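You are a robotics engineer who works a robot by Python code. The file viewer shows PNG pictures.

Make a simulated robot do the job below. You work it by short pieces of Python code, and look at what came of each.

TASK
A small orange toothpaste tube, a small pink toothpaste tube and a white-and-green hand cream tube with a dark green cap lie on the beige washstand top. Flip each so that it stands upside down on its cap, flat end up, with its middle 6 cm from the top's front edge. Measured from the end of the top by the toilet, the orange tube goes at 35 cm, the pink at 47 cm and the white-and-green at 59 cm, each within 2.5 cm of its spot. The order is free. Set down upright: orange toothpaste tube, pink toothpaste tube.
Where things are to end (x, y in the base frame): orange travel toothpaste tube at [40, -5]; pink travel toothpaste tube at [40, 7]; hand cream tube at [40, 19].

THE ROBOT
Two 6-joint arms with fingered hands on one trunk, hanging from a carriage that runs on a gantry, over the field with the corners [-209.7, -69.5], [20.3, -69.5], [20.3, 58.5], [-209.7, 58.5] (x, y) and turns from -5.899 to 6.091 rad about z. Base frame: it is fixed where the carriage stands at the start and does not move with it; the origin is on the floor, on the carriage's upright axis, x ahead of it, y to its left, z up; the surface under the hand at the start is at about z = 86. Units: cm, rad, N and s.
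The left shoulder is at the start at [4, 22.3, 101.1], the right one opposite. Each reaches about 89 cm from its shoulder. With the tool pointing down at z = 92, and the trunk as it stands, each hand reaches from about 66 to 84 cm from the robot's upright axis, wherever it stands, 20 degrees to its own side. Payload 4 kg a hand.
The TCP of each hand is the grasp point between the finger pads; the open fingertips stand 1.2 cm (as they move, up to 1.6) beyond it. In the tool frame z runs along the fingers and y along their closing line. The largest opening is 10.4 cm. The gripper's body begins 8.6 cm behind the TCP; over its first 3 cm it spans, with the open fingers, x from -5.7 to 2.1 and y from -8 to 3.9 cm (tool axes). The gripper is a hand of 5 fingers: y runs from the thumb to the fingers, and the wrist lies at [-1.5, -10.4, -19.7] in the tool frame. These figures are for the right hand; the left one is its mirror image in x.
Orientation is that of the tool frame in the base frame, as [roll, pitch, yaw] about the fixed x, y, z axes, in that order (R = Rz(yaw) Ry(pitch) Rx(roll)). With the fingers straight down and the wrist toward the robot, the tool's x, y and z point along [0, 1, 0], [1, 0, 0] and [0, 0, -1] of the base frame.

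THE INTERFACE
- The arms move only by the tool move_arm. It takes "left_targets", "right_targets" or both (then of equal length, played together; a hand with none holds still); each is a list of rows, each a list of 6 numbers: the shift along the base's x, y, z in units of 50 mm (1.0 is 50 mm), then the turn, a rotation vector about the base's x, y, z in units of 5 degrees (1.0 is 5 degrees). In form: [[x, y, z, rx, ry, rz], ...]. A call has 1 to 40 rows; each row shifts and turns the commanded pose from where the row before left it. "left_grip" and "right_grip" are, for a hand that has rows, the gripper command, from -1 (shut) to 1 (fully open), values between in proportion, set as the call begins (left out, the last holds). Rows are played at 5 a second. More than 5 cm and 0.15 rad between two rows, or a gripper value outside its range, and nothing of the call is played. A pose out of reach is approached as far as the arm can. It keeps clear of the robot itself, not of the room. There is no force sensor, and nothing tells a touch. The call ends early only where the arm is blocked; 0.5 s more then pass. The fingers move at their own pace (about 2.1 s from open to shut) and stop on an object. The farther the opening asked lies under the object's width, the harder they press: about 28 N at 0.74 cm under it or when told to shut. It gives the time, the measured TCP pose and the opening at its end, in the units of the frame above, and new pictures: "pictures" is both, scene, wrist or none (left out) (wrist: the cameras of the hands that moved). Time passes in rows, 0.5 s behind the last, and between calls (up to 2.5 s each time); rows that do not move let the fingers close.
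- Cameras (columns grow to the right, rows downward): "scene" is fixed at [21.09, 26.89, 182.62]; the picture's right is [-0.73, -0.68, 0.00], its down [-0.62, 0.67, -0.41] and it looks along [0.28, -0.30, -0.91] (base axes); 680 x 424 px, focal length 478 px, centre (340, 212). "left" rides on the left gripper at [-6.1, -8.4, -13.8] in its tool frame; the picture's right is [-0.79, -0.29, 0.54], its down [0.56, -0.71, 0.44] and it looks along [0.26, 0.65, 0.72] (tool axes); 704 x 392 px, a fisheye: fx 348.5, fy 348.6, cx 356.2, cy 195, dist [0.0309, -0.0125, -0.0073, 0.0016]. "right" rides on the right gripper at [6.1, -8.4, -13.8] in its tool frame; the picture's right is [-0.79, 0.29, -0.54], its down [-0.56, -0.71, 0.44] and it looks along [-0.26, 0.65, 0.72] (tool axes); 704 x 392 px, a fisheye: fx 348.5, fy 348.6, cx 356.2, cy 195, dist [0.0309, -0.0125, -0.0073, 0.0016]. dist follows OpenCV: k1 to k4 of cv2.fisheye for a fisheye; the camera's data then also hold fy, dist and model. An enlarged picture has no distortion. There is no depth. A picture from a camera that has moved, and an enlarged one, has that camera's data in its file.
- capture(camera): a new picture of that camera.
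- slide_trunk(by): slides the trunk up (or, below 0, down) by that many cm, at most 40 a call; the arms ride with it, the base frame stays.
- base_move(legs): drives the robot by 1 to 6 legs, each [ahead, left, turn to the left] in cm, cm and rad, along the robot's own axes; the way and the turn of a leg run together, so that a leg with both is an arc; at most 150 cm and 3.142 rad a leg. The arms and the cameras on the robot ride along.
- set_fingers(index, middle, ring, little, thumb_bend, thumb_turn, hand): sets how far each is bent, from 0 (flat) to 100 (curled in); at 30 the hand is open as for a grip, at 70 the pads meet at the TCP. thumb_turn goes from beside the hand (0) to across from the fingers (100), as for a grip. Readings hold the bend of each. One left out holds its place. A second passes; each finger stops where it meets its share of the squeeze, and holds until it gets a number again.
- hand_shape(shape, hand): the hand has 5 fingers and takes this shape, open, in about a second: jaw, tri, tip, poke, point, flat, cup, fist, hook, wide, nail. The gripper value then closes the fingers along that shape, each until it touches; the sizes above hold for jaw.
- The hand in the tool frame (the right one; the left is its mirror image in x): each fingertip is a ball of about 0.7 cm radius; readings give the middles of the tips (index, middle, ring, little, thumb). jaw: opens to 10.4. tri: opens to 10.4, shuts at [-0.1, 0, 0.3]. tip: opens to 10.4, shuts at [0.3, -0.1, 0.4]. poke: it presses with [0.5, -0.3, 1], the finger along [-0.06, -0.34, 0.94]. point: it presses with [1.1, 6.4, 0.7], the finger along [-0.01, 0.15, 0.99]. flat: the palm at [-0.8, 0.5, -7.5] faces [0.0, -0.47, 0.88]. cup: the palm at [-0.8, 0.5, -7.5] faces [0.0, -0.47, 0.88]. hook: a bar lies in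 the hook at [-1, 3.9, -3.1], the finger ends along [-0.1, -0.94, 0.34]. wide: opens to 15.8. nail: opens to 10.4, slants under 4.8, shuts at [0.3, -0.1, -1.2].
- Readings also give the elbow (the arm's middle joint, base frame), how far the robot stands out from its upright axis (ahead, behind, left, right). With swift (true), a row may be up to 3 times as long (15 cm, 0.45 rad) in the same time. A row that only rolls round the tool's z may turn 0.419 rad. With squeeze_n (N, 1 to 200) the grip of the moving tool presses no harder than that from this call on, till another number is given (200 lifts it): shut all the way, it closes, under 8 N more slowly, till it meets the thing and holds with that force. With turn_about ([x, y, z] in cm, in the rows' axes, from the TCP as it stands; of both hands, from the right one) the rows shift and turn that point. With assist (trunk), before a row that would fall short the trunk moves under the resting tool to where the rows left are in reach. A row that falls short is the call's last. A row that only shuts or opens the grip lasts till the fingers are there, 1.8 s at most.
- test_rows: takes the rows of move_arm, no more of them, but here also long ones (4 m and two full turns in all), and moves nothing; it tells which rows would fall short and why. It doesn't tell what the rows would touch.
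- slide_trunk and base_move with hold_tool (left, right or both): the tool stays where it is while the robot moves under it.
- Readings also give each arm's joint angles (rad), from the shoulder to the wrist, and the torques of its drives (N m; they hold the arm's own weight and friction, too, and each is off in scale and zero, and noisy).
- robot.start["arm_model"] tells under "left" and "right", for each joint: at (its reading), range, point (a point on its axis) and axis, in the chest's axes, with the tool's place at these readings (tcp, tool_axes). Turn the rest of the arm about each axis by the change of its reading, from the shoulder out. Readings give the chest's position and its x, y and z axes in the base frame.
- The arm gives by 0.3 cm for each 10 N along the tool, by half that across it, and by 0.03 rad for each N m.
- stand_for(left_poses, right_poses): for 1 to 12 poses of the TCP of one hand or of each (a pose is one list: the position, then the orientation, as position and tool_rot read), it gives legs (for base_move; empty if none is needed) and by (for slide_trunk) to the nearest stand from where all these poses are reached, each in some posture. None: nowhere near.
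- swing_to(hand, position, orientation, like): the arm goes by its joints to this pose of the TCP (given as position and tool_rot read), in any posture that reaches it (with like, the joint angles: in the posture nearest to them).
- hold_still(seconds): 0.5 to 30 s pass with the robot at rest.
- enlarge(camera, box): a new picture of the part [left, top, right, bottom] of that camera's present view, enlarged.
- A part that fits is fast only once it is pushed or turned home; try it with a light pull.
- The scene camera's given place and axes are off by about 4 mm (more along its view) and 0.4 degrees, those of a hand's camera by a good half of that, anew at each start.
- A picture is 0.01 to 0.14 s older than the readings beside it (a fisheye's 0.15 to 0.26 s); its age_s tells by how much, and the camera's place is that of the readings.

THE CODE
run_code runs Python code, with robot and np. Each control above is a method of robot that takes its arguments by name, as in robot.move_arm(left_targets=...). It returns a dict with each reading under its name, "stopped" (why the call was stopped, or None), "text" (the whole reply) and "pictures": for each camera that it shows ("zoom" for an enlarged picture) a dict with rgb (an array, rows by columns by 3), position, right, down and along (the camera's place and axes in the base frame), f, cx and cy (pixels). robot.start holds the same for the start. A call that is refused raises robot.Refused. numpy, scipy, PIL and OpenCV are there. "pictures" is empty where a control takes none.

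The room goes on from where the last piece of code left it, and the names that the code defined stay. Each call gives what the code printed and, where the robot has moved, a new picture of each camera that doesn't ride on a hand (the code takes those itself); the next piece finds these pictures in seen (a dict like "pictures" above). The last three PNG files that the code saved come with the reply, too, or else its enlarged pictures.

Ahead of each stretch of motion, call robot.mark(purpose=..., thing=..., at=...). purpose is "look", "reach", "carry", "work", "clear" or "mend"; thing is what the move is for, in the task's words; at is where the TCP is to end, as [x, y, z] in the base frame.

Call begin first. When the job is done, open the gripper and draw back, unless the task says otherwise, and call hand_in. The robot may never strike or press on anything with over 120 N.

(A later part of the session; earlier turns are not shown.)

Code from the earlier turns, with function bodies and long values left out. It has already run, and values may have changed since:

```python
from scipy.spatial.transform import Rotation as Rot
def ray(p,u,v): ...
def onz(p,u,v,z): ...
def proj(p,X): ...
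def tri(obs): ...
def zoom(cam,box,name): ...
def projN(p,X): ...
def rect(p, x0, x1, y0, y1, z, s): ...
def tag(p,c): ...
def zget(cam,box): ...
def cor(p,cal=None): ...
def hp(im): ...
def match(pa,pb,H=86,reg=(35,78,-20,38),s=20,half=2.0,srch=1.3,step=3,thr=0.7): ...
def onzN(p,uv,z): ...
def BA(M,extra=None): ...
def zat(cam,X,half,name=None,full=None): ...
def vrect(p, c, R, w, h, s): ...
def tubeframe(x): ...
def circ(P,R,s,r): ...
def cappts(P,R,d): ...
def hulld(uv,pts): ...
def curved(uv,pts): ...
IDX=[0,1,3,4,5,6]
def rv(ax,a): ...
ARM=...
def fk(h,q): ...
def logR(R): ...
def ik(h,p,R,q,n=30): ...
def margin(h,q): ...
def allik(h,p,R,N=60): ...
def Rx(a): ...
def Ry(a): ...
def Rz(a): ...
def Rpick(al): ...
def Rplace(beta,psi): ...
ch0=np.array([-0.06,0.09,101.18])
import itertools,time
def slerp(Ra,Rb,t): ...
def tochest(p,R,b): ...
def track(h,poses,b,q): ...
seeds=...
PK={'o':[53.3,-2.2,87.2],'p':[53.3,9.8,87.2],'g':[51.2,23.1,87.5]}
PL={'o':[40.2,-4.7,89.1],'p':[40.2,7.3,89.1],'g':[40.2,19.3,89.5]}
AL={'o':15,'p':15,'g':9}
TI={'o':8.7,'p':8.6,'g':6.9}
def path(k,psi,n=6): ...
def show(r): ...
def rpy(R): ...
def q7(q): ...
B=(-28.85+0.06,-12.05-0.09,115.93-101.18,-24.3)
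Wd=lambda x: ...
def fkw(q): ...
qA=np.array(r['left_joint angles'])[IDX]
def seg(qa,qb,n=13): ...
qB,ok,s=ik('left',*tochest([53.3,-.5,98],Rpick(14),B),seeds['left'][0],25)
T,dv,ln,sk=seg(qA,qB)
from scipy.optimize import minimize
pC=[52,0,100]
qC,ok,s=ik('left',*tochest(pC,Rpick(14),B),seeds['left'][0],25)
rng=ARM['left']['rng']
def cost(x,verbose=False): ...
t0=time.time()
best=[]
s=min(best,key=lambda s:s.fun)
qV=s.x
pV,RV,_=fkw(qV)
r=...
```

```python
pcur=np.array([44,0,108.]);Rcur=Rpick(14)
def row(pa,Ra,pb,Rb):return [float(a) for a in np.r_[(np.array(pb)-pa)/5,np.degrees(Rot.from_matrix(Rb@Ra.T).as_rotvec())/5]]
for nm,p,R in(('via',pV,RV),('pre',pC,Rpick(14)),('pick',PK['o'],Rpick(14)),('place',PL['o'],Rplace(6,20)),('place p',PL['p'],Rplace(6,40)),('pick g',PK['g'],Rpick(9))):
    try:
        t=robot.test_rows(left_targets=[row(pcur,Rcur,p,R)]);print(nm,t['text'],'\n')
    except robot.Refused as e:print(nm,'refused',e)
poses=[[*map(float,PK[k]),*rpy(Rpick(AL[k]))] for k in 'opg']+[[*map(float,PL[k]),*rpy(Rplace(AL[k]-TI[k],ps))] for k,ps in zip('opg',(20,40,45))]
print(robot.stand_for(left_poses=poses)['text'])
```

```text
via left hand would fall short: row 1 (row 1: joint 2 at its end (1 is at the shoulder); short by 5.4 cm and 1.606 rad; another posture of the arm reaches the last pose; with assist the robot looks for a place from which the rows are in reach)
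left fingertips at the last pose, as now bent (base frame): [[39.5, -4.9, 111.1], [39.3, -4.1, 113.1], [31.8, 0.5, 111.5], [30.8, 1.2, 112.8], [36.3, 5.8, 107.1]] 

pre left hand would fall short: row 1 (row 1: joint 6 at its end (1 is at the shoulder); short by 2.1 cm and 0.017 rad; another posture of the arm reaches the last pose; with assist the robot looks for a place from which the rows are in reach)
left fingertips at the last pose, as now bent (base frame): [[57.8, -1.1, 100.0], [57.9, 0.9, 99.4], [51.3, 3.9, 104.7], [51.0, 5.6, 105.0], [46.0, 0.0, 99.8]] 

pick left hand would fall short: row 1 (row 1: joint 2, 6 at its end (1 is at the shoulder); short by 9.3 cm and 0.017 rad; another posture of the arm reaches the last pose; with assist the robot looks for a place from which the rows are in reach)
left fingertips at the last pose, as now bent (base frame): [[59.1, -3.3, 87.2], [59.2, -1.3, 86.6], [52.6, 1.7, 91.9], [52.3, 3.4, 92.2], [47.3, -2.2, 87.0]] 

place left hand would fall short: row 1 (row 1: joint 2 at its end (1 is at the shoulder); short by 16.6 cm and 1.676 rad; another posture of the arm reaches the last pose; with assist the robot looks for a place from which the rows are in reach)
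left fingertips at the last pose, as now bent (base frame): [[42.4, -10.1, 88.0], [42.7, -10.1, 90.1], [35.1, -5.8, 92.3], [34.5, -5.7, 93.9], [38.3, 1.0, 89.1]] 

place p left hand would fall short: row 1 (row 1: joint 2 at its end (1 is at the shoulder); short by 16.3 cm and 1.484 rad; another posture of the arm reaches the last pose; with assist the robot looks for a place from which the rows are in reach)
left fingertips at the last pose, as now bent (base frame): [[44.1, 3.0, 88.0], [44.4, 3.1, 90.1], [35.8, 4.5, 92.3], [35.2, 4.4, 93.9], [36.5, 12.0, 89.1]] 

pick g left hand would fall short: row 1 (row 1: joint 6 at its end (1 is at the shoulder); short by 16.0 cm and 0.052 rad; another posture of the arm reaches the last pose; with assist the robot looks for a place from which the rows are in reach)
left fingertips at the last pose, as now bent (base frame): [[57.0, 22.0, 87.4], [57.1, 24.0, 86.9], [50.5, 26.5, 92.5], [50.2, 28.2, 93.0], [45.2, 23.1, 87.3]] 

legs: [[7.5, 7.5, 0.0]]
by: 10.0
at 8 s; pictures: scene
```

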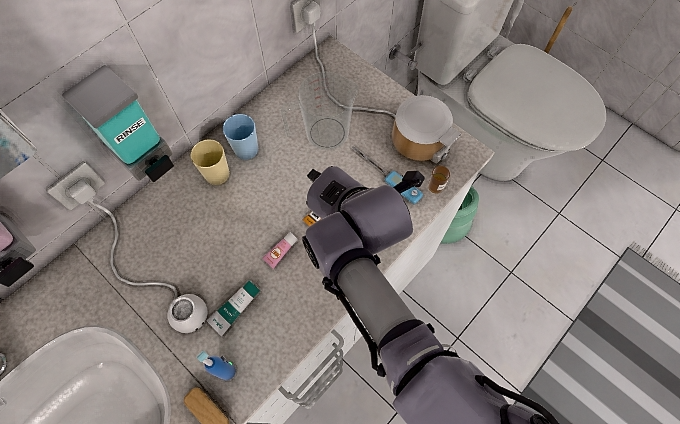

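```python
for nm,ps in zip(['pick o','pick p','pick g','place o','place p','place g'],poses):
    print(nm,robot.stand_for(left_poses=[ps])['text'].replace('\n',' '))
for psi in(0,10,20,30,40,50,60):
    for k in 'opg':
        print(k,psi,robot.stand_for(left_poses=[[*map(float,PL[k]),*rpy(Rplace(AL[k]-TI[k],psi))]])['text'].replace('\n',' '),end=' | ')
    print()
print('via',robot.stand_for(left_poses=[[*map(float,pV),*rpy(RV)]])['text'])
```

```text
pick o legs: [[7.5, 0.0, 0.0]] by: 0.0
pick p legs: [[7.5, 7.5, 0.0]] by: 0.0
pick g legs: [[7.5, 7.5, 0.0]] by: 0.0
place o legs: [] by: 0.0
place p legs: [] by: 0.0
place g legs: [] by: 0.0
o 0 legs: [] by: 0.0 | p 0 legs: [] by: 0.0 | g 0 legs: [] by: 0.0 | 
o 10 legs: [] by: 0.0 | p 10 legs: [] by: 0.0 | g 10 legs: [] by: 0.0 | 
o 20 legs: [] by: 0.0 | p 20 legs: [] by: 0.0 | g 20 legs: [] by: 0.0 | 
o 30 legs: [] by: 0.0 | p 30 legs: [] by: 0.0 | g 30 legs: [] by: 0.0 | 
o 40 legs: [] by: 0.0 | p 40 legs: [] by: 0.0 | g 40 legs: [] by: 0.0 | 
o 50 legs: [] by: 0.0 | p 50 legs: [] by: 0.0 | g 50 legs: [] by: 0.0 | 
o 60 legs: [] by: 0.0 | p 60 legs: [] by: 0.0 | g 60 legs: [] by: 0.0 | 
via legs: []
by: 0.0
at 8 s; pictures: scene
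```

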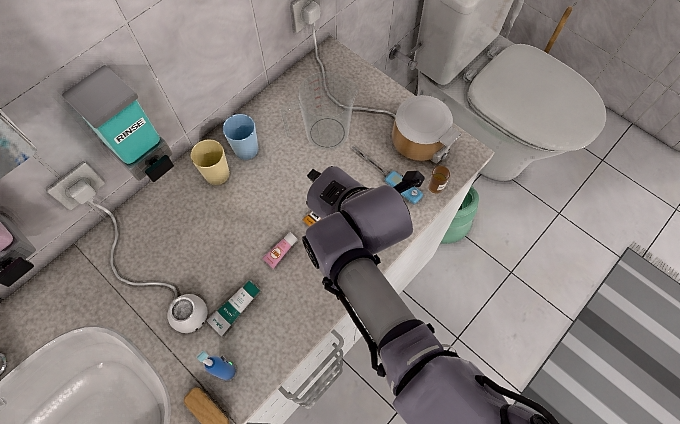

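```python
rs=np.random.RandomState(1);cands=[]
t0=time.time()
for _ in range(6000):
    q=np.array([rs.uniform(0,1.0),rs.uniform(0,1.0),rs.uniform(1.2,2.2),rs.uniform(-1.2,.5),rs.uniform(-1.3,-.3),rs.uniform(-1.8,.4)])
    p=fkw(q)[0]
    if not(104<p[2]<122 and 35<p[0]<56 and -10<p[1]<14):continue
    T,dv,ln,sk=seg(qA,q,9)
    if dv>15 or sk>2:continue
    T2,dv2,ln2,sk2=seg(q,qC,7)
    cands.append((ln+ln2,q,dv,sk,p))
cands.sort(key=lambda c:c[0]);print(len(cands),time.time()-t0)
for c in cands[:16]:
    al=allik('left',*fk('left',c[1])[:2],30)
    oth=[(q,seg(qA,q)[1]) for q,s_ in al if np.abs(q-c[1]).max()>.05]
    print(round(c[0]),c[1],round(c[2],1),round(c[3],1),c[4],'others',[(q.round(1).tolist(),round(float(d))) for q,d in oth])
```

```text
432 8.717708110809326
35 [ 0.04  0.27  2.15 -0.45 -0.5  -1.12] 4.4 0.0 [ 37.09   1.95 105.09] others [([-0.9, 2.3, 2.1, -0.6, -1.6, 0.9], 8), ([0.0, 0.9, 2.3, 2.8, 0.8, 2.5], 12)]
36 [ 0.1   0.42  2.16 -0.29 -0.61 -1.11] 5.8 0.0 [ 39.34   3.57 107.39] others [([-0.8, 2.1, 2.1, -0.7, -1.4, 0.9], 6)]
37 [ 0.1   0.16  2.17 -0.48 -0.38 -1.28] 4.4 1.6 [ 35.69  -0.38 110.21] others [([0.1, 0.8, 2.4, 2.7, 0.7, 2.4], 9), ([-0.9, 2.4, 2.1, -0.6, -1.8, 0.9], 9)]
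37 [ 0.24  0.22  2.19 -0.21 -0.83 -1.72] 8.6 0.0 [ 39.57   0.97 108.98] others [([-0.8, 2.3, 2.1, -0.5, -1.4, 0.6], 8)]
37 [ 0.08  0.34  2.19 -0.47 -0.48 -1.17] 2.9 0.7 [ 36.25   2.25 111.11] others [([0.1, 1.0, 2.4, 2.7, 0.8, 2.5], 11), ([-0.8, 2.2, 2.1, -0.7, -1.6, 0.8], 7)]
37 [ 0.23  0.29  2.2  -0.14 -0.8  -1.59] 8.5 0.0 [ 39.97   1.25 109.82] others [([-0.7, 2.2, 2.1, -0.5, -1.3, 0.7], 7)]
37 [ 0.11  0.43  2.15 -0.34 -0.46 -1.46] 3.1 0.1 [ 38.12   2.28 112.28] others [([0.1, 1.1, 2.3, 2.8, 0.7, 2.3], 9), ([-0.8, 2.1, 2.1, -0.8, -1.4, 0.5], 7)]
38 [ 0.19  0.08  2.19 -0.72 -0.54 -0.29] 5.2 0.3 [ 35.54  -0.01 111.49] others [([-0.8, 2.4, 2.3, -0.4, -1.9, 1.8], 10)]
38 [ 0.2   0.11  2.14 -0.65 -0.46 -0.19] 6.1 0.0 [ 37.09  -1.91 110.96] others [([0.2, 0.7, 2.4, 2.7, 0.8, -3.0], 18), ([-0.8, 2.4, 2.2, -0.4, -1.8, 1.9], 10)]
38 [ 0.22  0.19  2.09 -0.56 -0.36 -0.35] 6.2 0.0 [ 38.44  -2.22 112.15] others [([-0.8, 2.4, 2.1, -0.6, -1.7, 1.7], 10)]
38 [ 0.09  0.31  2.08 -0.8  -0.4  -0.  ] 5.9 0.7 [ 37.53   0.51 107.8 ] others [([0.1, 0.9, 2.3, 2.6, 0.8, -2.9], 17), ([-0.9, 2.3, 2.1, -0.6, -1.8, 1.7], 8)]
38 [ 0.15  0.26  2.02 -0.67 -0.32 -1.21] 5.4 0.7 [ 38.59   0.4  110.89] others [([0.1, 0.8, 2.2, 2.7, 0.6, 2.2], 10), ([-0.9, 2.4, 2.0, -0.6, -1.7, 0.7], 9)]
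39 [ 0.11  0.44  2.17 -0.06 -0.55 -0.63] 8.3 0.0 [ 39.7   -0.4  105.29] others [([-0.8, 2.2, 2.0, -0.8, -1.3, 1.6], 6)]
39 [ 0.06  0.31  1.94 -0.76 -0.39 -1.27] 5.6 0.0 [ 39.74   2.87 104.06] others [([0.0, 0.8, 2.2, 2.7, 0.7, 2.0], 10), ([-1.1, 2.4, 2.0, -0.5, -1.7, 0.6], 9)]
39 [ 0.09  0.27  2.09 -0.78 -0.68 -0.71] 5.4 0.0 [ 37.38   6.49 105.47] others [([-0.9, 2.3, 2.2, -0.3, -1.8, 1.1], 8), ([0.1, 0.8, 2.3, 2.7, 1.1, 2.6], 16)]
39 [ 0.09  0.1   2.15 -0.21 -0.32 -1.13] 5.7 0.8 [ 36.78  -3.97 106.15] others [([0.1, 0.7, 2.3, 2.7, 0.6, 2.8], 10), ([-1.0, 2.5, 2.1, -0.6, -1.8, 1.4], 10)]
at 8 s; pictures: none, as the robot has not moved
```

```python
done=False
tryl=[c for c in cands if c[4][2]>107]
for i,c in enumerate(tryl[:45]):
    p,R,_=fkw(c[1])
    try:
        r=robot.swing_to(hand='left',position=[float(a) for a in p],orientation=rpy(R),like=q7(c[1]))
        print('accepted',i,c[0],c[1],p);show(r);done=True;break
    except robot.Refused as e:print(i,round(c[0]),c[1],p,str(e)[:30])
```

```text
accepted 0 36.11541888912236 [ 0.1   0.42  2.16 -0.29 -0.61 -1.11] [ 39.34   3.57 107.39]
stopped None
t 12.0
left_position [39.33, 3.68, 107.35]
left_tool_rot [-0.181, -1.33, -2.574]
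left_finger_gap 10.38
left_shape tri
left_bend [30.0, 30.0, 95.0, 96.0, 30.0, 98.0]
left_fingertips [[-1.06, 5.8, 0.25], [0.98, 5.86, 0.43], [2.6, -0.67, -5.51], [4.25, -0.98, -6.25], [-0.04, -5.93, 0.18]]
left_joint angles [-0.801, 2.14, 0.0, 2.084, -0.668, -1.354, 0.888]
left_joint torques [13.04, 8.57, -0.06, -0.9, -0.26, -0.94, 0.13]
robot x, y, heading [-29.04, -12.03, -0.427]
chest position [-28.91, -12.07, 115.95]
at 12 s; pictures: scene
```

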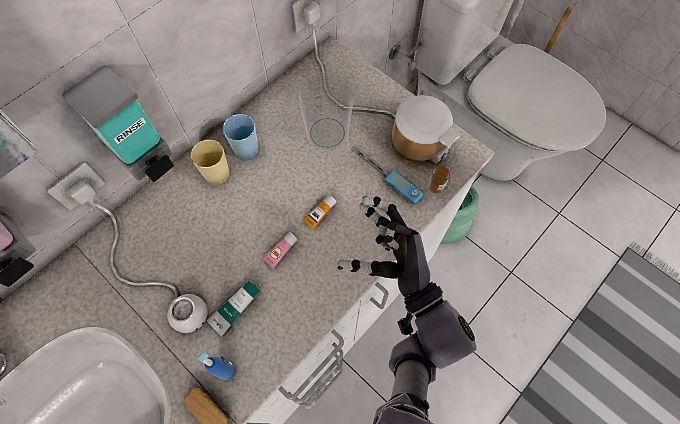

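```python
qA=np.array(r['left_joint angles'])[IDX];print(fkw(qA)[0])
T,dv,ln,sk=seg(qA,qC);print(T.T,dv,ln,sk)
rs=np.random.RandomState(2);cands=[]
for _ in range(6000):
    q=np.array([rs.uniform(0.2,1.2),rs.uniform(0,1.1),rs.uniform(1.0,2.1),rs.uniform(-.8,.7),rs.uniform(-1.7,-.5),rs.uniform(-.8,.8)])
    p=fkw(q)[0]
    if not(99<p[2]<120 and 38<p[0]<58 and -8<p[1]<14):continue
    T,dv,ln,sk=seg(qA,q,9)
    if dv>18 or sk>4:continue
    T2,dv2,ln2,sk2=seg(q,qC,7)
    cands.append((ln+ln2+10*np.abs(q-qC).max(),q,dv,sk,p))
cands.sort(key=lambda c:c[0]);print(len(cands))
for c in cands[:20]:
    al=allik('left',*fk('left',c[1])[:2],30)
    oth=[(q,seg(qA,q)[1]) for q,s_ in al if np.abs(q-c[1]).max()>.05]
    print(round(c[0]),c[1],round(c[2],1),round(c[3],1),c[4],'elbow z',fkw(c[1])[2][2][2].round(),'others',[(q.round(1).tolist(),round(float(d))) for q,d in oth])
```

```text
[ 39.34   3.48 107.27]
[[ 39.34  41.99  42.78  42.33  41.35  40.55  40.46  41.37  43.29  45.93  48.74  51.01  52.  ]
 [  3.48  11.62  20.02  27.91  34.5   39.09  41.15  40.36  36.67  30.28  21.61  11.28  -0.  ]
 [107.27 112.97 116.72 118.09 117.04 113.88 109.3  104.19  99.52  96.22  94.99  96.24 100.  ]] 37.74380172658465 95.88773962667945 5.012650337249951
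121
60 [ 0.3   0.42  2.08 -0.62 -0.78  0.76] 13.5 0.0 [ 41.07   3.97 113.12] elbow z 87.0 others [([0.3, 1.0, 2.3, 2.8, 1.1, -2.1], 13), ([-0.7, 2.2, 2.1, -0.4, -1.6, 2.4], 1)]
61 [ 0.24  0.57  1.96 -0.37 -0.72 -0.2 ] 12.1 1.4 [ 45.31   9.1  106.77] elbow z 88.0 others [([-0.7, 2.1, 1.9, -0.5, -1.2, 1.6], 0)]
61 [ 0.26  0.74  2.08 -0.1  -0.96 -0.37] 9.9 0.0 [ 44.09  11.56 109.53] elbow z 92.0 others [([-0.5, 1.9, 2.0, -0.3, -1.0, 1.1], 0)]
62 [ 0.21  0.57  2.09 -0.29 -0.56  0.19] 12.6 1.5 [ 41.85   2.24 111.04] elbow z 88.0 others [([-0.6, 2.6, 2.2, 2.8, 1.5, -1.0], 23), ([-0.6, 2.1, 2.0, -0.7, -1.2, 2.0], 1)]
62 [ 0.22  0.87  1.93  0.14 -0.71  0.06] 11.4 1.0 [ 47.74  10.94 105.22] elbow z 95.0 others [([0.2, 1.3, 1.8, -2.7, 0.6, -3.0], 14), ([-0.5, 1.9, 1.8, -0.6, -0.6, 1.8], 1)]
63 [ 0.43  0.46  1.98 -0.26 -0.88  0.2 ] 17.4 0.1 [ 46.08   4.73 111.14] elbow z 89.0 others [([-0.6, 2.2, 2.0, -0.3, -1.2, 2.2], 1)]
63 [ 0.42  0.28  2.01 -0.48 -0.91  0.3 ] 17.8 1.7 [ 43.94   2.46 109.74] elbow z 87.0 others [([-0.7, 2.3, 2.1, -0.2, -1.4, 2.3], 1)]
63 [ 0.28  0.44  2.06 -0.65 -1.01 -0.11] 9.7 0.0 [ 40.49  11.75 108.74] elbow z 87.0 others [([-0.7, 2.1, 2.2, -0.2, -1.6, 1.5], 1)]
63 [ 0.36  0.7   2.09 -0.11 -0.84  0.01] 12.5 0.0 [ 44.24   7.5  115.44] elbow z 92.0 others [([-0.4, 1.9, 2.0, -0.5, -1.0, 1.6], 1)]
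63 [ 0.22  0.61  1.96 -0.72 -0.73  0.18] 8.0 0.0 [ 43.19  11.23 111.36] elbow z 89.0 others [([0.2, 1.1, 2.2, 2.8, 1.0, -2.8], 13), ([-0.7, 2.1, 2.0, -0.5, -1.5, 1.6], 0)]
63 [ 0.45  0.46  2.03 -0.29 -1.09  0.67] 17.2 0.0 [ 44.68   5.52 110.64] elbow z 89.0 others [([-0.5, 2.1, 2.1, -0.1, -1.2, 2.5], 2)]
63 [ 0.24  0.6   1.9  -0.02 -0.69  0.17] 17.2 1.4 [ 47.15   5.54 100.73] elbow z 89.0 others [([-0.8, 2.1, 1.8, -0.6, -0.9, 2.3], 0)]
63 [ 0.3   0.44  2.06 -0.19 -1.01 -0.5 ] 16.8 1.5 [ 43.42   6.56 103.68] elbow z 87.0 others [([-0.7, 2.2, 2.0, -0.3, -1.1, 1.5], 0)]
63 [ 0.4   0.58  2.   -0.07 -1.03 -0.17] 16.1 1.3 [ 46.12   8.32 107.81] elbow z 91.0 others [([-0.6, 2.1, 2.0, -0.2, -1.0, 1.6], 1)]
63 [ 0.31  0.79  1.87  0.28 -0.77  0.77] 16.6 1.9 [ 48.54   6.61 103.97] elbow z 94.0 others [([-0.6, 2.4, 1.9, 2.9, 0.8, -0.2], 19), ([-0.6, 2.0, 1.7, -0.7, -0.6, 3.0], 2), ([0.3, 1.1, 1.7, -2.5, 0.6, -2.4], 11)]
64 [ 0.33  0.72  1.98  0.06 -0.68  0.72] 15.5 0.9 [ 46.32   3.61 111.02] elbow z 92.0 others [([-0.5, 2.4, 2.0, 2.8, 1.1, -0.4], 18), ([0.3, 1.2, 1.9, -2.8, 0.6, -2.2], 16), ([-0.5, 2.0, 1.8, -0.7, -0.8, 2.7], 2)]
64 [ 0.32  0.66  2.08 -0.12 -1.22  0.1 ] 12.4 0.4 [ 42.79  11.92 105.75] elbow z 91.0 others [([-0.5, 1.9, 2.1, -0.1, -1.1, 1.5], 1), ([-0.5, 2.5, 2.0, -2.9, 1.0, -1.3], 25)]
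64 [ 0.2   0.92  2.05  0.13 -0.74 -0.61] 9.3 0.0 [ 45.83  10.65 110.55] elbow z 96.0 others [([0.2, 1.4, 1.9, -2.8, 0.6, 2.8], 11), ([-0.4, 1.8, 1.9, -0.5, -0.6, 0.9], 0)]
64 [ 0.3   0.22  2.09 -0.65 -0.58 -0.24] 13.3 0.5 [ 39.45   1.22 113.96] elbow z 85.0 others [([-0.7, 2.4, 2.1, -0.4, -1.7, 1.7], 0)]
64 [ 0.2   0.99  2.09  0.4  -0.65  0.47] 13.6 2.0 [ 43.18   3.25 109.62] elbow z 98.0 others [([-0.3, 1.8, 1.8, -0.8, -0.4, 2.3], 1), ([-0.3, 2.2, 2.1, 2.7, 0.7, -0.9], 15), ([0.2, 1.4, 1.8, -2.3, 0.4, -2.7], 15)]
at 12 s; pictures: none, as the robot has not moved
```

```python
qold=np.array([-0.532,2.457,1.435,-0.654,0.466,-2.724])
for q in([-0.77,2.19,2.14,-0.7,-1.48,1.4],qA,[0.1,0.42,2.16,-0.29,-0.61,-1.11]):
    print(seg(qold,np.array(q),25)[1:])
rs=np.random.RandomState(3);cands=[];t0=time.time()
for _ in range(40000):
    q=np.array([rs.uniform(-0.2,1.0),rs.uniform(0.4,1.35),rs.uniform(1.2,2.3),rs.uniform(-1.2,1.4),rs.uniform(-1.7,-.3),rs.uniform(-1.5,1.5)])
    p,R,P=fkw(q)
    if not(97<p[2]<116 and 36<p[0]<58 and -8<p[1]<18):continue
    if P[2][2]<min(p[2],107.3)-4:continue
    T,dv,ln,sk=seg(qA,q,9)
    if dv>17 or sk>3 or T[:,1].max()>23:continue
    T2,dv2,ln2,sk2=seg(q,qC,7)
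    cands.append((ln+ln2+10*np.abs(q-qC).max(),q,dv,sk,p))
cands.sort(key=lambda c:c[0]);print(len(cands),time.time()-t0)
for c in cands[:24]:
    al=allik('left',*fk('left',c[1])[:2],30)
    oth=[(q,seg(qA,q)[1]) for q,s_ in al if np.abs(q-c[1]).max()>.05]
    print(round(c[0]),c[1],round(c[2],1),round(c[3],1),c[4],'elbow z',fkw(c[1])[2][2][2].round(),'s',round(ik('left',*fk('left',c[1])[:2],c[1])[2],2),'others',[(q.round(1).tolist(),round(float(d))) for q,d in oth])
```

```text
(np.float64(7.013210039166258), np.float64(20.406711215031187), np.float64(0.5061062889890451))
(np.float64(6.120895126231112), np.float64(19.281440443833247), np.float64(0.3636917951355514))
(np.float64(5.851282957410345), np.float64(14.670919191250027), np.float64(0.0))
347 25.884583711624146
63 [ 0.11  1.02  2.1   0.31 -0.98  0.83] 11.4 0.5 [ 42.18   8.4  102.11] elbow z 98.0 s 0.13 others [([-0.3, 1.6, 2.0, 0.0, -0.7, 1.7], 3), ([0.1, 1.4, 1.9, -2.5, 0.7, -2.2], 14)]
63 [ 0.05  1.03  2.13  0.32 -0.8  -0.2 ] 10.3 0.7 [ 42.36   8.39 102.33] elbow z 98.0 s 0.12 others [([-0.4, 1.6, 2.0, -0.3, -0.5, 0.9], 2)]
63 [-0.03  1.1   2.13  0.19 -0.86  1.31] 9.3 0.7 [ 40.93   7.02 101.73] elbow z 100.0 s 0.08 others [([-0.3, 1.5, 2.1, -0.1, -0.7, 2.0], 4), ([0.0, 1.6, 2.0, -2.7, 0.7, -1.6], 16)]
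64 [-0.06  1.    2.05  0.   -0.81  1.23] 9.2 0.0 [42.08  9.23 98.83] elbow z 97.0 s 0.12 others [([-0.5, 1.6, 2.0, -0.4, -0.7, 2.2], 2)]
64 [-0.04  1.13  2.15  0.15 -0.96  1.04] 8.1 0.0 [ 40.62   9.57 101.39] elbow z 101.0 s 0.06 others [([-0.0, 1.6, 2.0, -2.7, 0.8, -1.9], 17), ([-0.3, 1.5, 2.1, 0.0, -0.8, 1.5], 4)]
64 [-0.    1.07  2.14  0.18 -0.96  0.04] 8.1 0.0 [ 41.36  12.3  101.35] elbow z 100.0 s 0.08 others [([-0.3, 1.5, 2.1, -0.0, -0.8, 0.7], 3), ([0.0, 1.6, 2.0, -2.7, 0.8, -2.9], 18)]
64 [-0.09  0.97  2.04 -0.27 -0.8   0.98] 7.2 0.0 [41.88 11.77 99.63] elbow z 96.0 s 0.12 others [([-0.6, 1.7, 2.0, -0.5, -0.9, 1.9], 1)]
64 [ 0.12  1.12  1.91  0.21 -0.88  1.03] 7.2 0.0 [ 46.96  15.73 104.29] elbow z 101.0 s 0.11 others [([-0.3, 1.6, 1.9, -0.0, -0.7, 1.8], 1), ([0.1, 1.5, 1.8, -2.6, 0.7, -2.1], 12)]
64 [ 0.02  0.99  2.02  0.27 -0.77  1.2 ] 11.9 0.7 [42.92  7.21 98.55] elbow z 97.0 s 0.16 others [([-0.5, 1.7, 1.9, -0.4, -0.5, 2.6], 1), ([0.0, 1.4, 1.8, -2.5, 0.6, -1.9], 12)]
64 [-0.03  1.18  2.09  0.13 -1.02  1.22] 6.4 0.0 [ 42.25  13.17 102.19] elbow z 103.0 s 0.05 others [([-0.2, 1.4, 2.1, 0.1, -0.9, 1.5], 4), ([-0.2, 2.0, 2.0, -2.8, 0.8, -1.3], 18), ([0.0, 1.6, 2.0, -2.7, 0.9, -1.8], 15)]
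64 [-0.04  1.16  2.13  0.23 -0.93  1.19] 8.4 0.2 [ 40.99   9.1  101.23] elbow z 102.0 s 0.06 others [([-0.3, 2.0, 2.0, -2.8, 0.7, -1.1], 20), ([-0.3, 1.5, 2.1, 0.1, -0.8, 1.6], 4), ([0.0, 1.6, 2.0, -2.6, 0.7, -1.8], 15)]
64 [ 0.03  1.26  2.06  0.11 -0.98  1.41] 4.5 0.0 [ 43.91  13.34 107.74] elbow z 105.0 s 0.02 others [([-0.1, 1.9, 2.0, -2.8, 0.8, -1.2], 17), ([-0.1, 1.4, 2.1, 0.1, -0.9, 1.6], 3), ([0.1, 1.7, 1.9, -2.7, 0.8, -1.6], 15)]
64 [ 0.2   1.24  2.02  0.42 -1.04  1.08] 6.8 0.0 [ 44.83  14.21 109.51] elbow z 106.0 s 0.05 others [([-0.1, 1.9, 1.8, -2.4, 0.6, -1.7], 13), ([0.0, 1.5, 2.0, 0.4, -0.9, 1.4], 3), ([0.3, 1.5, 1.8, -2.3, 0.8, -2.2], 13)]
64 [ 0.19  1.23  2.15  0.18 -1.05  1.21] 6.2 0.0 [ 42.51  11.18 114.47] elbow z 105.0 s 0.02 others [([0.0, 2.0, 2.0, -2.7, 0.8, -1.4], 18), ([0.1, 1.4, 2.1, 0.2, -1.0, 1.4], 5), ([0.2, 1.7, 2.0, -2.6, 0.9, -1.8], 17)]
64 [-0.11  1.18  2.11 -0.15 -0.72  0.86] 5.1 0.5 [ 41.29   8.78 104.76] elbow z 102.0 s 0.03 others [([-0.3, 1.4, 2.1, -0.3, -0.7, 1.2], 3)]
65 [-0.04  0.92  2.14  0.14 -0.83 -0.24] 10.7 0.0 [40.66  9.27 97.91] elbow z 95.0 s 0.14 others [([-0.5, 1.7, 2.0, -0.4, -0.7, 1.0], 2)]
65 [ 0.06  1.27  2.06  0.06 -0.98  1.12] 3.5 0.0 [ 44.24  14.8  110.36] elbow z 106.0 s 0.02 others [([-0.0, 1.9, 2.0, -2.8, 0.8, -1.6], 17), ([-0.0, 1.4, 2.1, 0.0, -1.0, 1.2], 3), ([0.1, 1.7, 2.0, -2.7, 0.9, -1.9], 16)]
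65 [ 0.12  1.27  2.23  0.4  -0.97  0.01] 7.2 0.0 [ 40.47   9.35 110.37] elbow z 106.0 s 0.01 others [([0.1, 1.3, 2.2, 0.4, -0.9, 0.1], 6), ([-0.0, 2.0, 2.0, -2.6, 0.6, -2.6], 21)]
65 [-0.12  1.09  2.02 -0.25 -0.55  0.64] 5.5 0.3 [ 42.46   9.32 102.71] elbow z 100.0 s 0.06 others [([-0.4, 2.0, 2.1, 2.8, 0.9, -1.6], 16), ([-0.4, 1.6, 1.9, -0.7, -0.6, 1.5], 2)]
65 [-0.07  1.27  2.2  -0.17 -1.12  1.45] 2.6 0.0 [ 40.16  11.95 109.97] elbow z 106.0 s 0.01 others [([-0.0, 1.2, 2.2, -0.2, -1.1, 1.4], 3)]
65 [ 0.05  1.28  1.9   0.39 -0.62  0.83] 5.6 0.8 [ 47.03  13.93 105.7 ] elbow z 106.0 s 0.05 others [([-0.2, 2.0, 1.8, -2.9, 0.3, -1.5], 15), ([-0.2, 1.5, 1.8, 0.1, -0.5, 1.3], 2), ([0.1, 1.5, 1.6, -2.2, 0.4, -2.6], 12)]
65 [-0.05  1.17  1.96  0.23 -0.6   0.26] 6.8 0.0 [ 45.28  13.12 100.71] elbow z 102.0 s 0.08 others [([-0.0, 1.5, 1.8, -2.5, 0.4, -2.9], 13), ([-0.4, 1.6, 1.8, -0.3, -0.4, 1.2], 2)]
65 [-0.11  1.23  2.22 -0.25 -0.96  1.11] 3.7 0.0 [ 39.11   9.31 109.  ] elbow z 104.0 s 0.0 others []
65 [-0.07  1.19  2.01  0.06 -0.81  1.02] 5.9 0.0 [ 43.9   13.61 101.48] elbow z 103.0 s 0.06 others [([-0.3, 1.5, 2.0, -0.1, -0.7, 1.5], 3), ([-0.0, 1.6, 1.9, -2.8, 0.7, -1.9], 15)]
at 12 s; pictures: none, as the robot has not moved
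```

```python
CAM=np.array([-6.1,-8.4,-13.8])
for c in [cands[0],cands[1],cands[8]]:
    q=c[1];p,R,P=fkw(q);print(q,p,'\n',R,'cam',p+R@CAM)
    T=[fkw(qA+(q-qA)*t) for t in np.linspace(0,1,7)]
    print(' path',np.array([t[0] for t in T]).T,'camz',np.array([(t[0]+t[1]@CAM)[2] for t in T]))
    ps=[(p+(np.array(pC)-p)*t,slerp(R,Rpick(14),t)) for t in np.linspace(0,1,15)]
    tr=track('left',ps,B,q);print(None if tr is None else (tr[0],tr[1],tr[2][::2]))
```

```text
[ 0.11  1.02  2.1   0.31 -0.98  0.83] [ 42.18   8.4  102.11] 
 [[ 0.2   0.81  0.55]
 [ 0.98 -0.15 -0.12]
 [-0.02  0.56 -0.83]] cam [ 26.6    5.42 108.93]
 path [[ 39.34  41.07  41.51  41.46  41.51  41.83  42.18]
 [  3.48  10.87  16.4   19.13  18.56  14.77   8.4 ]
 [107.27 108.72 108.09 105.94 103.38 101.71 102.11]] camz [ 98.48 100.74 102.3  103.47 104.7  106.41 108.93]
(np.float64(0.4125125392415838), np.float64(0.12542446686892397), array([[ 0.11,  1.02,  2.1 ,  0.31, -0.98,  0.83],
       [ 0.31,  0.83,  2.04,  0.38, -1.17,  0.62],
       [ 0.45,  0.7 ,  1.95,  0.4 , -1.31,  0.52],
       [ 0.58,  0.61,  1.85,  0.38, -1.42,  0.46],
       [ 0.69,  0.53,  1.73,  0.36, -1.5 ,  0.42],
       [ 0.79,  0.47,  1.6 ,  0.34, -1.55,  0.39],
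       [ 0.89,  0.42,  1.44,  0.31, -1.58,  0.38],
       [ 0.99,  0.38,  1.27,  0.29, -1.59,  0.37]]))
[ 0.05  1.03  2.13  0.32 -0.8  -0.2 ] [ 42.36   8.39 102.33] 
 [[ 0.39  0.42  0.82]
 [ 0.44 -0.87  0.23]
 [ 0.81  0.28 -0.53]] cam [ 25.16   9.82 102.35]
 path [[ 39.34  40.92  41.35  41.35  41.47  41.87  42.36]
 [  3.48  10.55  15.71  18.17  17.58  14.11   8.39]
 [107.27 108.29 107.45 105.36 103.05 101.7  102.33]] camz [ 98.48 100.6  101.73 102.09 102.04 101.98 102.35]
(np.float64(0.38669892118142934), np.float64(0.11618475899315459), array([[ 0.05,  1.03,  2.13,  0.32, -0.8 , -0.2 ],
       [ 0.28,  0.78,  2.08,  0.37, -1.08, -0.29],
       [ 0.44,  0.63,  1.99,  0.34, -1.27, -0.25],
       [ 0.58,  0.53,  1.87,  0.29, -1.4 , -0.16],
       [ 0.69,  0.46,  1.74,  0.26, -1.49, -0.04],
       [ 0.8 ,  0.42,  1.6 ,  0.25, -1.55,  0.09],
       [ 0.9 ,  0.39,  1.44,  0.26, -1.58,  0.23],
       [ 0.99,  0.38,  1.27,  0.29, -1.59,  0.37]]))
[ 0.02  0.99  2.02  0.27 -0.77  1.2 ] [42.92  7.21 98.55] 
 [[ 0.13  0.85  0.51]
 [ 0.91  0.1  -0.39]
 [-0.38  0.52 -0.77]] cam [ 27.95   6.21 107.11]
 path [[ 39.34  41.33  41.98  42.07  42.16  42.49  42.92]
 [  3.48  10.8   16.08  18.4   17.42  13.41   7.21]
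 [107.27 107.34 105.57 102.64  99.68  97.97  98.55]] camz [ 98.48  99.9  100.89 101.79 102.98 104.72 107.11]
(np.float64(0.4131490258660664), np.float64(0.15808104382234892), array([[ 0.02,  0.99,  2.02,  0.27, -0.77,  1.2 ],
       [ 0.2 ,  0.86,  1.98,  0.41, -0.97,  0.95],
       [ 0.36,  0.75,  1.92,  0.46, -1.14,  0.79],
       [ 0.5 ,  0.65,  1.83,  0.47, -1.29,  0.67],
       [ 0.63,  0.57,  1.72,  0.44, -1.41,  0.58],
       [ 0.75,  0.49,  1.6 ,  0.4 , -1.5 ,  0.5 ],
       [ 0.87,  0.43,  1.45,  0.35, -1.56,  0.43],
       [ 0.99,  0.38,  1.27,  0.29, -1.59,  0.37]]))
at 12 s; pictures: none, as the robot has not moved
```

```python
q=cands[0][1];p,R,_=fkw(q)
robot.mark(purpose='reach',thing='orange toothpaste tube',at=[53.3,-2.2,87.5])
try:
    r=robot.swing_to(hand='left',position=[float(a) for a in p],orientation=rpy(R),like=q7(q));show(r)
except robot.Refused as e:print('refused',e)
```

```text
stopped None
t 13.6
left_position [42.06, 8.33, 102.1]
left_tool_rot [2.547, 0.02, 1.377]
left_finger_gap 10.38
left_shape tri
left_bend [30.0, 30.0, 95.0, 96.0, 30.0, 98.0]
left_fingertips [[-1.06, 5.8, 0.25], [0.98, 5.86, 0.43], [2.6, -0.67, -5.51], [4.25, -0.98, -6.25], [-0.04, -5.93, 0.18]]
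left_joint angles [-0.351, 1.648, 0.0, 2.04, 0.007, -0.677, 1.738]
left_joint torques [9.53, 16.05, -0.35, -0.17, -0.79, -0.22, 0.22]
robot x, y, heading [-29.04, -12.04, -0.427]
chest position [-28.89, -12.08, 115.95]
at 14 s; pictures: scene
```

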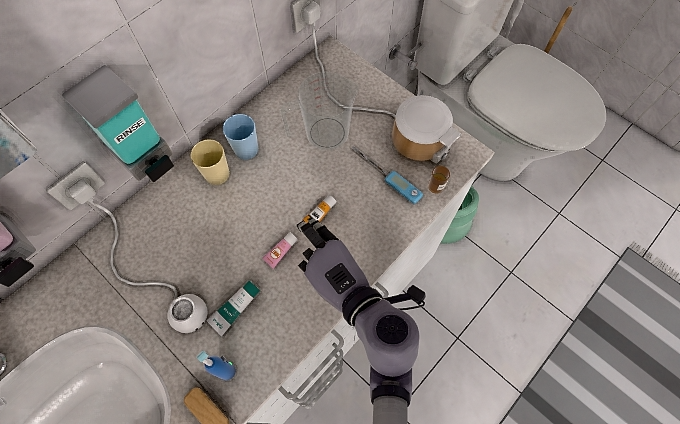

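```python
def detJ(q):
    p0,R0_,P,A=fk('left',q);J=np.vstack([np.cross(A,p0-P).T/30,A.T]);return np.linalg.det(J)
qN=np.array(r['left_joint angles'])[IDX]
for nm,qa,qb in(('1 ok',ARM['left']['at'],qold),('2 no',qold,qV),('2alt no',qold,np.array([-0.77,2.19,2.14,-0.7,-1.48,1.4])),('3 no',qold,np.array([0.1,0.42,2.16,-0.29,-0.61,-1.11])),('3 ok',qold,qA),('4 no',qA,cands[0][1]),('4 ok',qA,qN)):
    print(nm,np.array([detJ(qa+(qb-qa)*t) for t in np.linspace(0,1,11)]))
pcur,Rcur,_=fkw(qN);pcur=np.array(r['left_position']);Rcur=Rot.from_euler('xyz',r['left_tool_rot']).as_matrix()
for nm,p,R in(('pre',pC,Rpick(14)),('pick',PK['o'],Rpick(14)),('pick p',PK['p'],Rpick(14)),('place',PL['o'],Rplace(6,20))):
    t=robot.test_rows(left_targets=[row(pcur,Rcur,p,R)]);print(nm,t['text'],'\n')
print(t.keys())
import inspect
try: print(inspect.signature(robot.swing_to),robot.swing_to.__doc__)
except Exception as e: print(e)
```

```text
1 ok [0.52 0.57 0.62 0.67 0.7  0.73 0.75 0.76 0.76 0.75 0.73]
2 no [ 0.73  0.5   0.3   0.14  0.04 -0.    0.    0.04  0.1   0.16  0.22]
2alt no [ 0.73  0.47  0.21 -0.02 -0.22 -0.38 -0.49 -0.56 -0.59 -0.58 -0.55]
3 no [ 0.73  0.5   0.29  0.14  0.04 -0.    0.01  0.05  0.12  0.2   0.27]
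3 ok [ 0.73  0.48  0.24  0.02 -0.17 -0.32 -0.44 -0.52 -0.56 -0.57 -0.55]
4 no [-0.55 -0.5  -0.44 -0.37 -0.3  -0.22 -0.14 -0.05  0.04  0.13  0.22]
4 ok [-0.55 -0.52 -0.49 -0.46 -0.43 -0.39 -0.35 -0.31 -0.27 -0.22 -0.18]
pre left hand would fall short: row 1 (row 1: joint 2 at its end (1 is at the shoulder); short by 1.5 cm and 0.07 rad; another posture of the arm reaches the last pose; with assist the robot looks for a place from which the rows are in reach)
left fingertips at the last pose, as now bent (base frame): [[57.9, -1.1, 100.0], [58.0, 0.9, 99.4], [51.4, 3.9, 104.7], [51.1, 5.6, 105.0], [46.1, 0.0, 99.8]] 

pick left hand would fall short: row 1 (row 1: joint 6 at its end (1 is at the shoulder); short by 7.5 cm and 0.209 rad; another posture of the arm reaches the last pose; with assist the robot looks for a place from which the rows are in reach)
left fingertips at the last pose, as now bent (base frame): [[59.2, -3.3, 87.2], [59.3, -1.3, 86.6], [52.7, 1.7, 91.9], [52.4, 3.4, 92.2], [47.4, -2.2, 87.0]] 

pick p left hand would fall short: row 1 (row 1: joint 6 at its end (1 is at the shoulder); short by 7.4 cm and 0.244 rad; another posture of the arm reaches the last pose; with assist the robot looks for a place from which the rows are in reach)
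left fingertips at the last pose, as now bent (base frame): [[59.2, 8.7, 87.2], [59.3, 10.7, 86.6], [52.7, 13.7, 91.9], [52.4, 15.4, 92.2], [47.4, 9.8, 87.0]] 

place left hand would fall short: row 1 (row 1: joint 1, 2 at its end (1 is at the shoulder); short by 2.9 cm and 0.227 rad; another posture of the arm reaches the last pose; with assist the robot looks for a place from which the rows are in reach)
left fingertips at the last pose, as now bent (base frame): [[42.5, -10.0, 88.0], [42.8, -10.0, 90.0], [35.2, -5.8, 92.3], [34.6, -5.7, 93.9], [38.5, 1.1, 89.1]] 

dict_keys(['stopped', 'text', 'left hand would fall short', 'left fingertips at the last pose, as now bent (base frame)', 'pictures'])
(**given) None
at 14 s; pictures: scene
```

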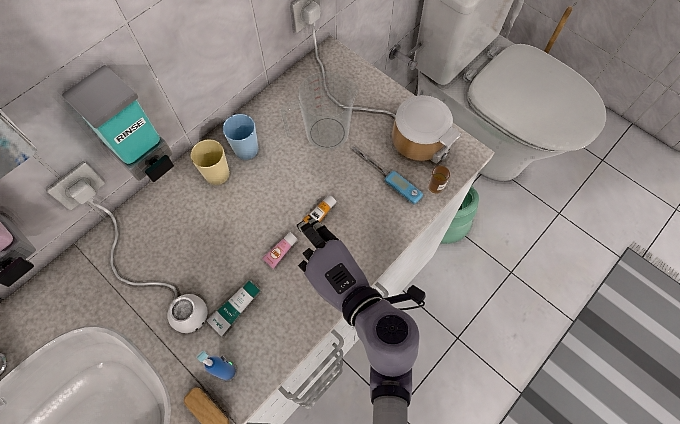

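```python
T,dv,ln,sk=seg(qN,qC);print(T.T,dv,ln,sk)
out=[]
for x,y,z,al,pit,yaw in itertools.product((46,49,52),(0,4,8),(97,100,103),(0,14),(0,15,30),(0,-15)):
    R=Rz(yaw)@Ry(-pit)@Rpick(al);p=np.array([x,y,z],float)
    q,ok,s=ik('left',*tochest(p,R,B),qC,25)
    if not ok or q[2]>1.9 or q[4]<-1.65 or s<.15:continue
    T,dv,ln,sk=seg(qN,q,9)
    if dv<18 and sk<3:out.append((ln+np.linalg.norm(p-[53.3,-1,93])+0.15*(pit+abs(yaw)+abs(al-14)),q,dv,sk,p,(al,pit,yaw),T[:,1].max(),R))
out.sort(key=lambda c:c[0]);print(len(out))
for c in out[:14]:
    al=allik('left',*fk('left',c[1])[:2],40)
    oth=[(q,seg(qN,q)[1]) for q,s_ in al if np.abs(q-c[1]).max()>.05]
    print(round(c[0]),c[1],round(c[2],1),round(c[3],1),c[4],c[5],'ymax',round(c[6]),'elbow z',fkw(c[1])[2][2][2].round(),'others',[(q.round(1).tolist(),round(float(d))) for q,d in oth])
```

```text
[[ 42.12  44.84  46.65  47.81  48.58  49.2   49.83  50.53  51.3   52.01  52.5   52.56  52.  ]
 [  8.23  13.26  18.04  22.15  25.22  26.96  27.16  25.77  22.83  18.5   13.03   6.75  -0.  ]
 [102.   104.63 106.15 106.51 105.81 104.29 102.3  100.22  98.45  97.35  97.16  98.04 100.  ]] 20.44413828410434 53.17395266443047 2.840672181044866
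199
32 [ 0.18  0.99  1.85  0.77 -0.74  0.51] 5.4 0.0 [46.  8. 97.] (14, 30, -15) ymax 13 elbow z 98.0 others [([-0.6, 2.2, 1.8, 2.6, 0.4, -0.2], 7), ([-0.6, 2.1, 1.5, -1.6, -0.3, -2.4], 10)]
33 [ 0.23  1.03  1.88  0.8  -0.78  0.54] 5.4 0.0 [ 46.   8. 100.] (14, 30, -15) ymax 13 elbow z 99.0 others [([-0.5, 2.2, 1.8, 2.7, 0.3, -0.3], 7), ([-0.5, 2.1, 1.5, -1.7, -0.2, -2.3], 11)]
34 [ 0.28  1.06  1.89  0.84 -0.84  0.54] 5.5 0.0 [ 46.   8. 103.] (14, 30, -15) ymax 14 elbow z 101.0 others [([-0.4, 2.2, 1.8, 2.8, 0.2, -0.5], 6), ([-0.4, 2.1, 1.5, -2.0, -0.1, -1.9], 12)]
34 [ 0.29  0.8   1.87  0.66 -0.89  0.45] 6.3 0.0 [46.  4. 97.] (14, 30, -15) ymax 14 elbow z 94.0 others [([-0.7, 2.4, 1.8, 2.6, 0.5, -0.1], 8), ([-0.7, 2.1, 1.5, -1.2, -0.3, -2.7], 9)]
35 [ 0.35  0.72  1.79  0.36 -0.96  0.63] 8.1 0.0 [49.  8. 97.] (14, 30, 0) ymax 16 elbow z 93.0 others [([0.4, 1.0, 1.6, -2.4, 0.8, -2.6], 15), ([-0.8, 2.1, 1.6, -0.5, -0.5, 2.9], 2)]
35 [ 0.34  0.83  1.89  0.69 -0.95  0.47] 6.1 0.3 [ 46.   4. 100.] (14, 30, -15) ymax 14 elbow z 95.0 others [([-0.6, 2.1, 1.5, -1.3, -0.2, -2.7], 11), ([-0.6, 2.3, 1.9, 2.7, 0.5, -0.2], 7), ([0.4, 1.0, 1.6, -2.0, 0.8, -3.0], 17)]
35 [ 0.42  0.57  1.79  0.25 -1.04  0.57] 8.7 0.0 [49.  4. 97.] (14, 30, 0) ymax 16 elbow z 91.0 others [([-0.8, 2.2, 1.6, -0.4, -0.5, 3.0], 2), ([0.4, 0.9, 1.6, -2.5, 0.9, -2.6], 16)]
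36 [ 0.4   0.74  1.81  0.39 -1.03  0.63] 8.2 0.0 [ 49.   8. 100.] (14, 30, 0) ymax 16 elbow z 94.0 others [([-0.7, 2.1, 1.6, -0.4, -0.4, 2.8], 1), ([0.4, 1.0, 1.6, -2.4, 0.8, -2.6], 17)]
36 [ 0.41  0.44  1.89  0.13 -1.13  0.56] 6.8 0.2 [46.  0. 97.] (14, 30, 0) ymax 14 elbow z 88.0 others [([-0.8, 2.3, 1.8, -0.3, -0.7, 2.9], 2), ([0.4, 0.8, 1.8, -2.7, 1.0, -2.5], 17)]
37 [ 0.48  0.58  1.81  0.28 -1.11  0.56] 8.8 0.2 [ 49.   4. 100.] (14, 30, 0) ymax 16 elbow z 92.0 others [([-0.7, 2.2, 1.7, -0.3, -0.5, 2.9], 2), ([0.5, 0.9, 1.6, -2.5, 0.9, -2.6], 17)]
37 [ 0.33  0.88  1.73  0.82 -0.82  0.34] 8.0 0.0 [49.  8. 97.] (14, 30, -15) ymax 16 elbow z 96.0 others [([-0.7, 2.3, 1.7, 2.4, 0.5, 0.0], 8), ([-0.8, 2.2, 1.3, -1.6, -0.3, -2.2], 11)]
37 [ 0.41  0.73  1.75  0.69 -0.92  0.32] 8.8 0.0 [49.  4. 97.] (14, 30, -15) ymax 16 elbow z 94.0 others [([-0.8, 2.3, 1.4, -1.4, -0.4, -2.4], 11), ([-0.8, 2.4, 1.7, 2.5, 0.5, 0.1], 8)]
38 [ 0.44  0.75  1.82  0.54 -1.3   0.63] 10.1 0.0 [46.  8. 97.] (14, 15, 0) ymax 18 elbow z 95.0 others [([-0.6, 2.3, 1.5, -2.0, 0.1, -1.5], 9), ([-0.6, 2.1, 1.8, 0.2, -0.3, 2.2], 1), ([0.5, 1.0, 1.5, -2.3, 1.1, -2.7], 16)]
38 [ 0.38  0.63  1.87  0.55 -1.01  0.39] 6.5 0.3 [46.  0. 97.] (14, 30, -15) ymax 14 elbow z 91.0 others [([-0.8, 2.5, 1.9, 2.7, 0.6, -0.0], 8), ([0.4, 0.9, 1.6, -2.2, 0.8, -3.0], 16), ([-0.8, 2.3, 1.6, -1.0, -0.4, -2.9], 9)]
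at 14 s; pictures: none, as the robot has not moved
```

```python
good=[]
for c in out[:130]:
    if c[6]>22 or c[2]>15:continue
    al=allik('left',*fk('left',c[1])[:2],40)
    oth=[(q,seg(qN,q)[1]) for q,s_ in al if np.abs(q-c[1]).max()>.05]
    if all(d>20.5 for q,d in oth):
        good.append(c)
        print(round(c[0]),c[1],round(c[2],1),round(c[3],1),c[4],c[5],'ymax',round(c[6]),'elbow z',fkw(c[1])[2][2][2].round(),'others',[(q.round(1).tolist(),round(float(d))) for q,d in oth])
print(len(good))
```

```text
45 [ 0.54  0.54  1.65  0.34 -1.03  0.2 ] 11.5 0.0 [52.  4. 97.] (0, 30, -15) ymax 18 elbow z 92.0 others []
45 [ 0.49  0.66  1.65  0.45 -0.97  0.23] 10.8 0.0 [52.  8. 97.] (0, 30, -15) ymax 19 elbow z 93.0 others []
46 [ 0.54  0.68  1.67  0.47 -1.04  0.22] 10.9 0.1 [ 52.   8. 100.] (0, 30, -15) ymax 19 elbow z 95.0 others []
46 [ 0.59  0.41  1.63  0.23 -1.06  0.18] 11.5 0.5 [52.  0. 97.] (0, 30, -15) ymax 18 elbow z 91.0 others []
47 [ 0.67  0.53  1.62  0.59 -1.34  0.26] 13.0 1.0 [49.  0. 97.] (14, 15, -15) ymax 20 elbow z 94.0 others []
48 [ 0.6   0.69  1.68  0.48 -1.11  0.22] 11.2 0.0 [ 52.   8. 103.] (0, 30, -15) ymax 19 elbow z 96.0 others []
6
at 14 s; pictures: none, as the robot has not moved
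```

```python
for c in (good[4],good[3],good[5]):
    q=c[1];T=[fkw(qN+(q-qN)*t) for t in np.linspace(0,1,15)]
    dmin=min(np.linalg.norm((x-[43,34.4,min(x[2],107)])) for p,R,P in T for x in [p,P[4],P[5],p+R@[5.8,0,-8],p+R@[0,-6.8,0],(P[3]+P[4])/2])
    zmin=min((p+R@np.array(x))[2] for p,R,P in T for x in ([0,-6,.2],[0,6,.4],CAM))
    print(q,'brush',round(dmin,1),'zmin',round(zmin,1))
    if dmin<9 or zmin<92:continue
    p,R,_=fkw(q)
    try:
        r=robot.swing_to(hand='left',position=[float(a) for a in p],orientation=rpy(R),like=q7(q));show(r);break
    except robot.Refused as e:print('refused',e)
```

```text
[ 0.67  0.53  1.62  0.59 -1.34  0.26] brush 8.7 zmin 94.1
[ 0.59  0.41  1.63  0.23 -1.06  0.18] brush 10.7 zmin 93.2
stopped None
t 15.6
left_position [51.95, -0.15, 96.95]
left_tool_rot [2.618, -0.002, 1.314]
left_finger_gap 10.38
left_shape tri
left_bend [30.0, 30.0, 95.0, 96.0, 30.0, 98.0]
left_fingertips [[-1.06, 5.8, 0.25], [0.98, 5.86, 0.43], [2.6, -0.67, -5.51], [4.25, -0.98, -6.25], [-0.04, -5.93, 0.18]]
left_joint angles [-0.909, 2.429, 0.0, 1.487, -0.468, -0.449, 3.011]
left_joint torques [18.03, 7.26, 0.24, -4.76, 0.55, -1.2, 0.03]
robot x, y, heading [-29.04, -12.03, -0.427]
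chest position [-28.91, -12.07, 115.95]
at 16 s; pictures: scene
```

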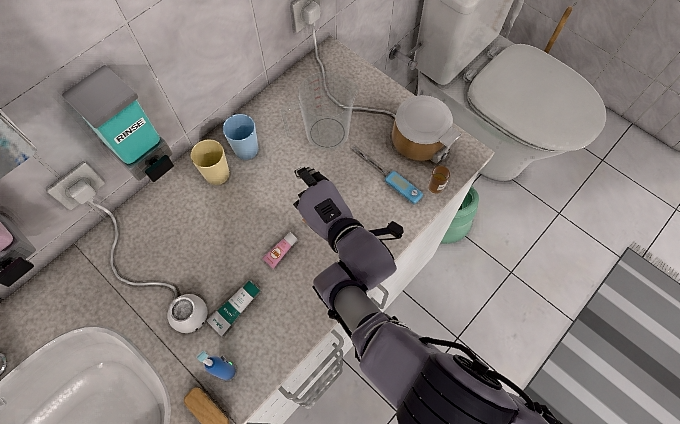

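```python
qN=np.array(r['left_joint angles'])[IDX]
def upsol(p,R):
    # smallest limit violation of any elbow-up solution
    best=9
    for sd in(qN,[-.9,2.4,1.5,-.5,-1.4,1.],[-.6,2.4,1.5,-1.,.6,-2.5],[-.6,2.4,1.7,2.6,.8,-.3],[-1.1,2.7,1.5,-.3,-1,2.]):
        q,ok,s=ik('left',p,R,np.array(sd,float),30)
        q=(q+np.pi)%(2*np.pi)-np.pi
        if ok and (q[1]>1.3 or q[1]<-2):
            q[1]%=2*np.pi
            best=min(best,max(rng[0,0]-q[0],q[1]-rng[1,1],abs(q[4])-2.007,q[2]-2.513))
    return best
rs=np.random.RandomState(5);cands=[];t0=time.time()
for _ in range(30000):
    q=np.array([rs.uniform(0.1,1.1),rs.uniform(-0.15,0.7),rs.uniform(1.1,2.05),rs.uniform(-1.2,1.0),rs.uniform(-1.5,-.3),rs.uniform(-.6,1.2)])
    p,R,P=fkw(q)
    if not(96<p[2]<110 and 40<p[0]<57 and -9<p[1]<8):continue
    T,dv,ln,sk=seg(qN,q,7)
    if dv>17 or sk>2 or T[:,1].max()>20:continue
    v=upsol(*fk('left',q)[:2])
    if v<0.08:continue
    T2,dv2,ln2,sk2=seg(q,qC,5)
    cands.append((ln+ln2+10*np.abs(q-qC).max(),q,dv,sk,p,v))
    if time.time()-t0>40:break
cands.sort(key=lambda c:c[0]);print(len(cands),time.time()-t0)
for c in cands[:14]:
    print(round(c[0]),c[1],round(c[2],1),round(c[3],1),c[4],'viol',round(c[5],2),'elbow z',fkw(c[1])[2][2][2].round(),'z',fkw(c[1])[1][:,2])
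```

```text
0 17.767040491104126
at 16 s; pictures: none, as the robot has not moved
```

```python
t0=time.time();RES=[]
for b in itertools.product((-30,-20,-10,0),(-35,-25,-15,-5,5),(-15,-7,0,8,15),(-65,-45,-25,-5)):
    tot=[];det=[]
    for k in 'ogp':
        q,ok,s=ik('left',*tochest(PL[k],Rplace(AL[k]-TI[k],30),b),np.array([-.9,2.2,2.,-.6,-1.4,.9]),20)
        if not ok or margin('left',q)<0.05 or q[1]<1.4:break
        tr=track('left',path(k,30,8)[::-1],b,q)
        if not tr:break
        tot.append(min(tr[0],tr[1]*1.5));det.append(tr)
    if len(tot)>=1:RES.append((len(tot),min(tot),b,det))
print(time.time()-t0,len(RES))
RES.sort(key=lambda r:(-r[0],-r[1]))
for x in RES[:8]:
    print(x[0],round(x[1],2),x[2])
    for d in x[3]:print('    ',round(d[0],2),round(d[1],2),d[2][-1],d[2][0])
```

```text
3.2759809494018555 5
1 0.19 (-30, -5, 0, -45)
     0.19 0.15 [-0.48  2.13  1.61  1.49 -0.53  1.37] [-0.72  2.09  2.26 -0.09 -1.55  0.91]
1 0.18 (-30, -5, -7, -45)
     0.18 0.15 [-0.38  2.23  1.55  1.75 -0.62  1.17] [-0.47  2.02  2.32  0.02 -1.48  0.7 ]
1 0.15 (-30, -5, 8, -45)
     0.15 0.16 [-0.67  2.09  1.59  1.18 -0.39  1.65] [-1.01  2.24  2.15 -0.11 -1.63  1.18]
1 0.09 (-20, -25, 8, -25)
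     0.09 0.09 [-0.62  2.1   1.76  1.17 -0.29  1.45] [-0.97  1.9   2.27 -0.64 -1.45  0.91]
1 0.05 (-30, -5, -15, -45)
     0.05 0.15 [-0.34  2.37  1.39  2.09 -0.72  0.92] [-0.21  2.05  2.34  0.22 -1.4   0.55]
at 16 s; pictures: none, as the robot has not moved
```

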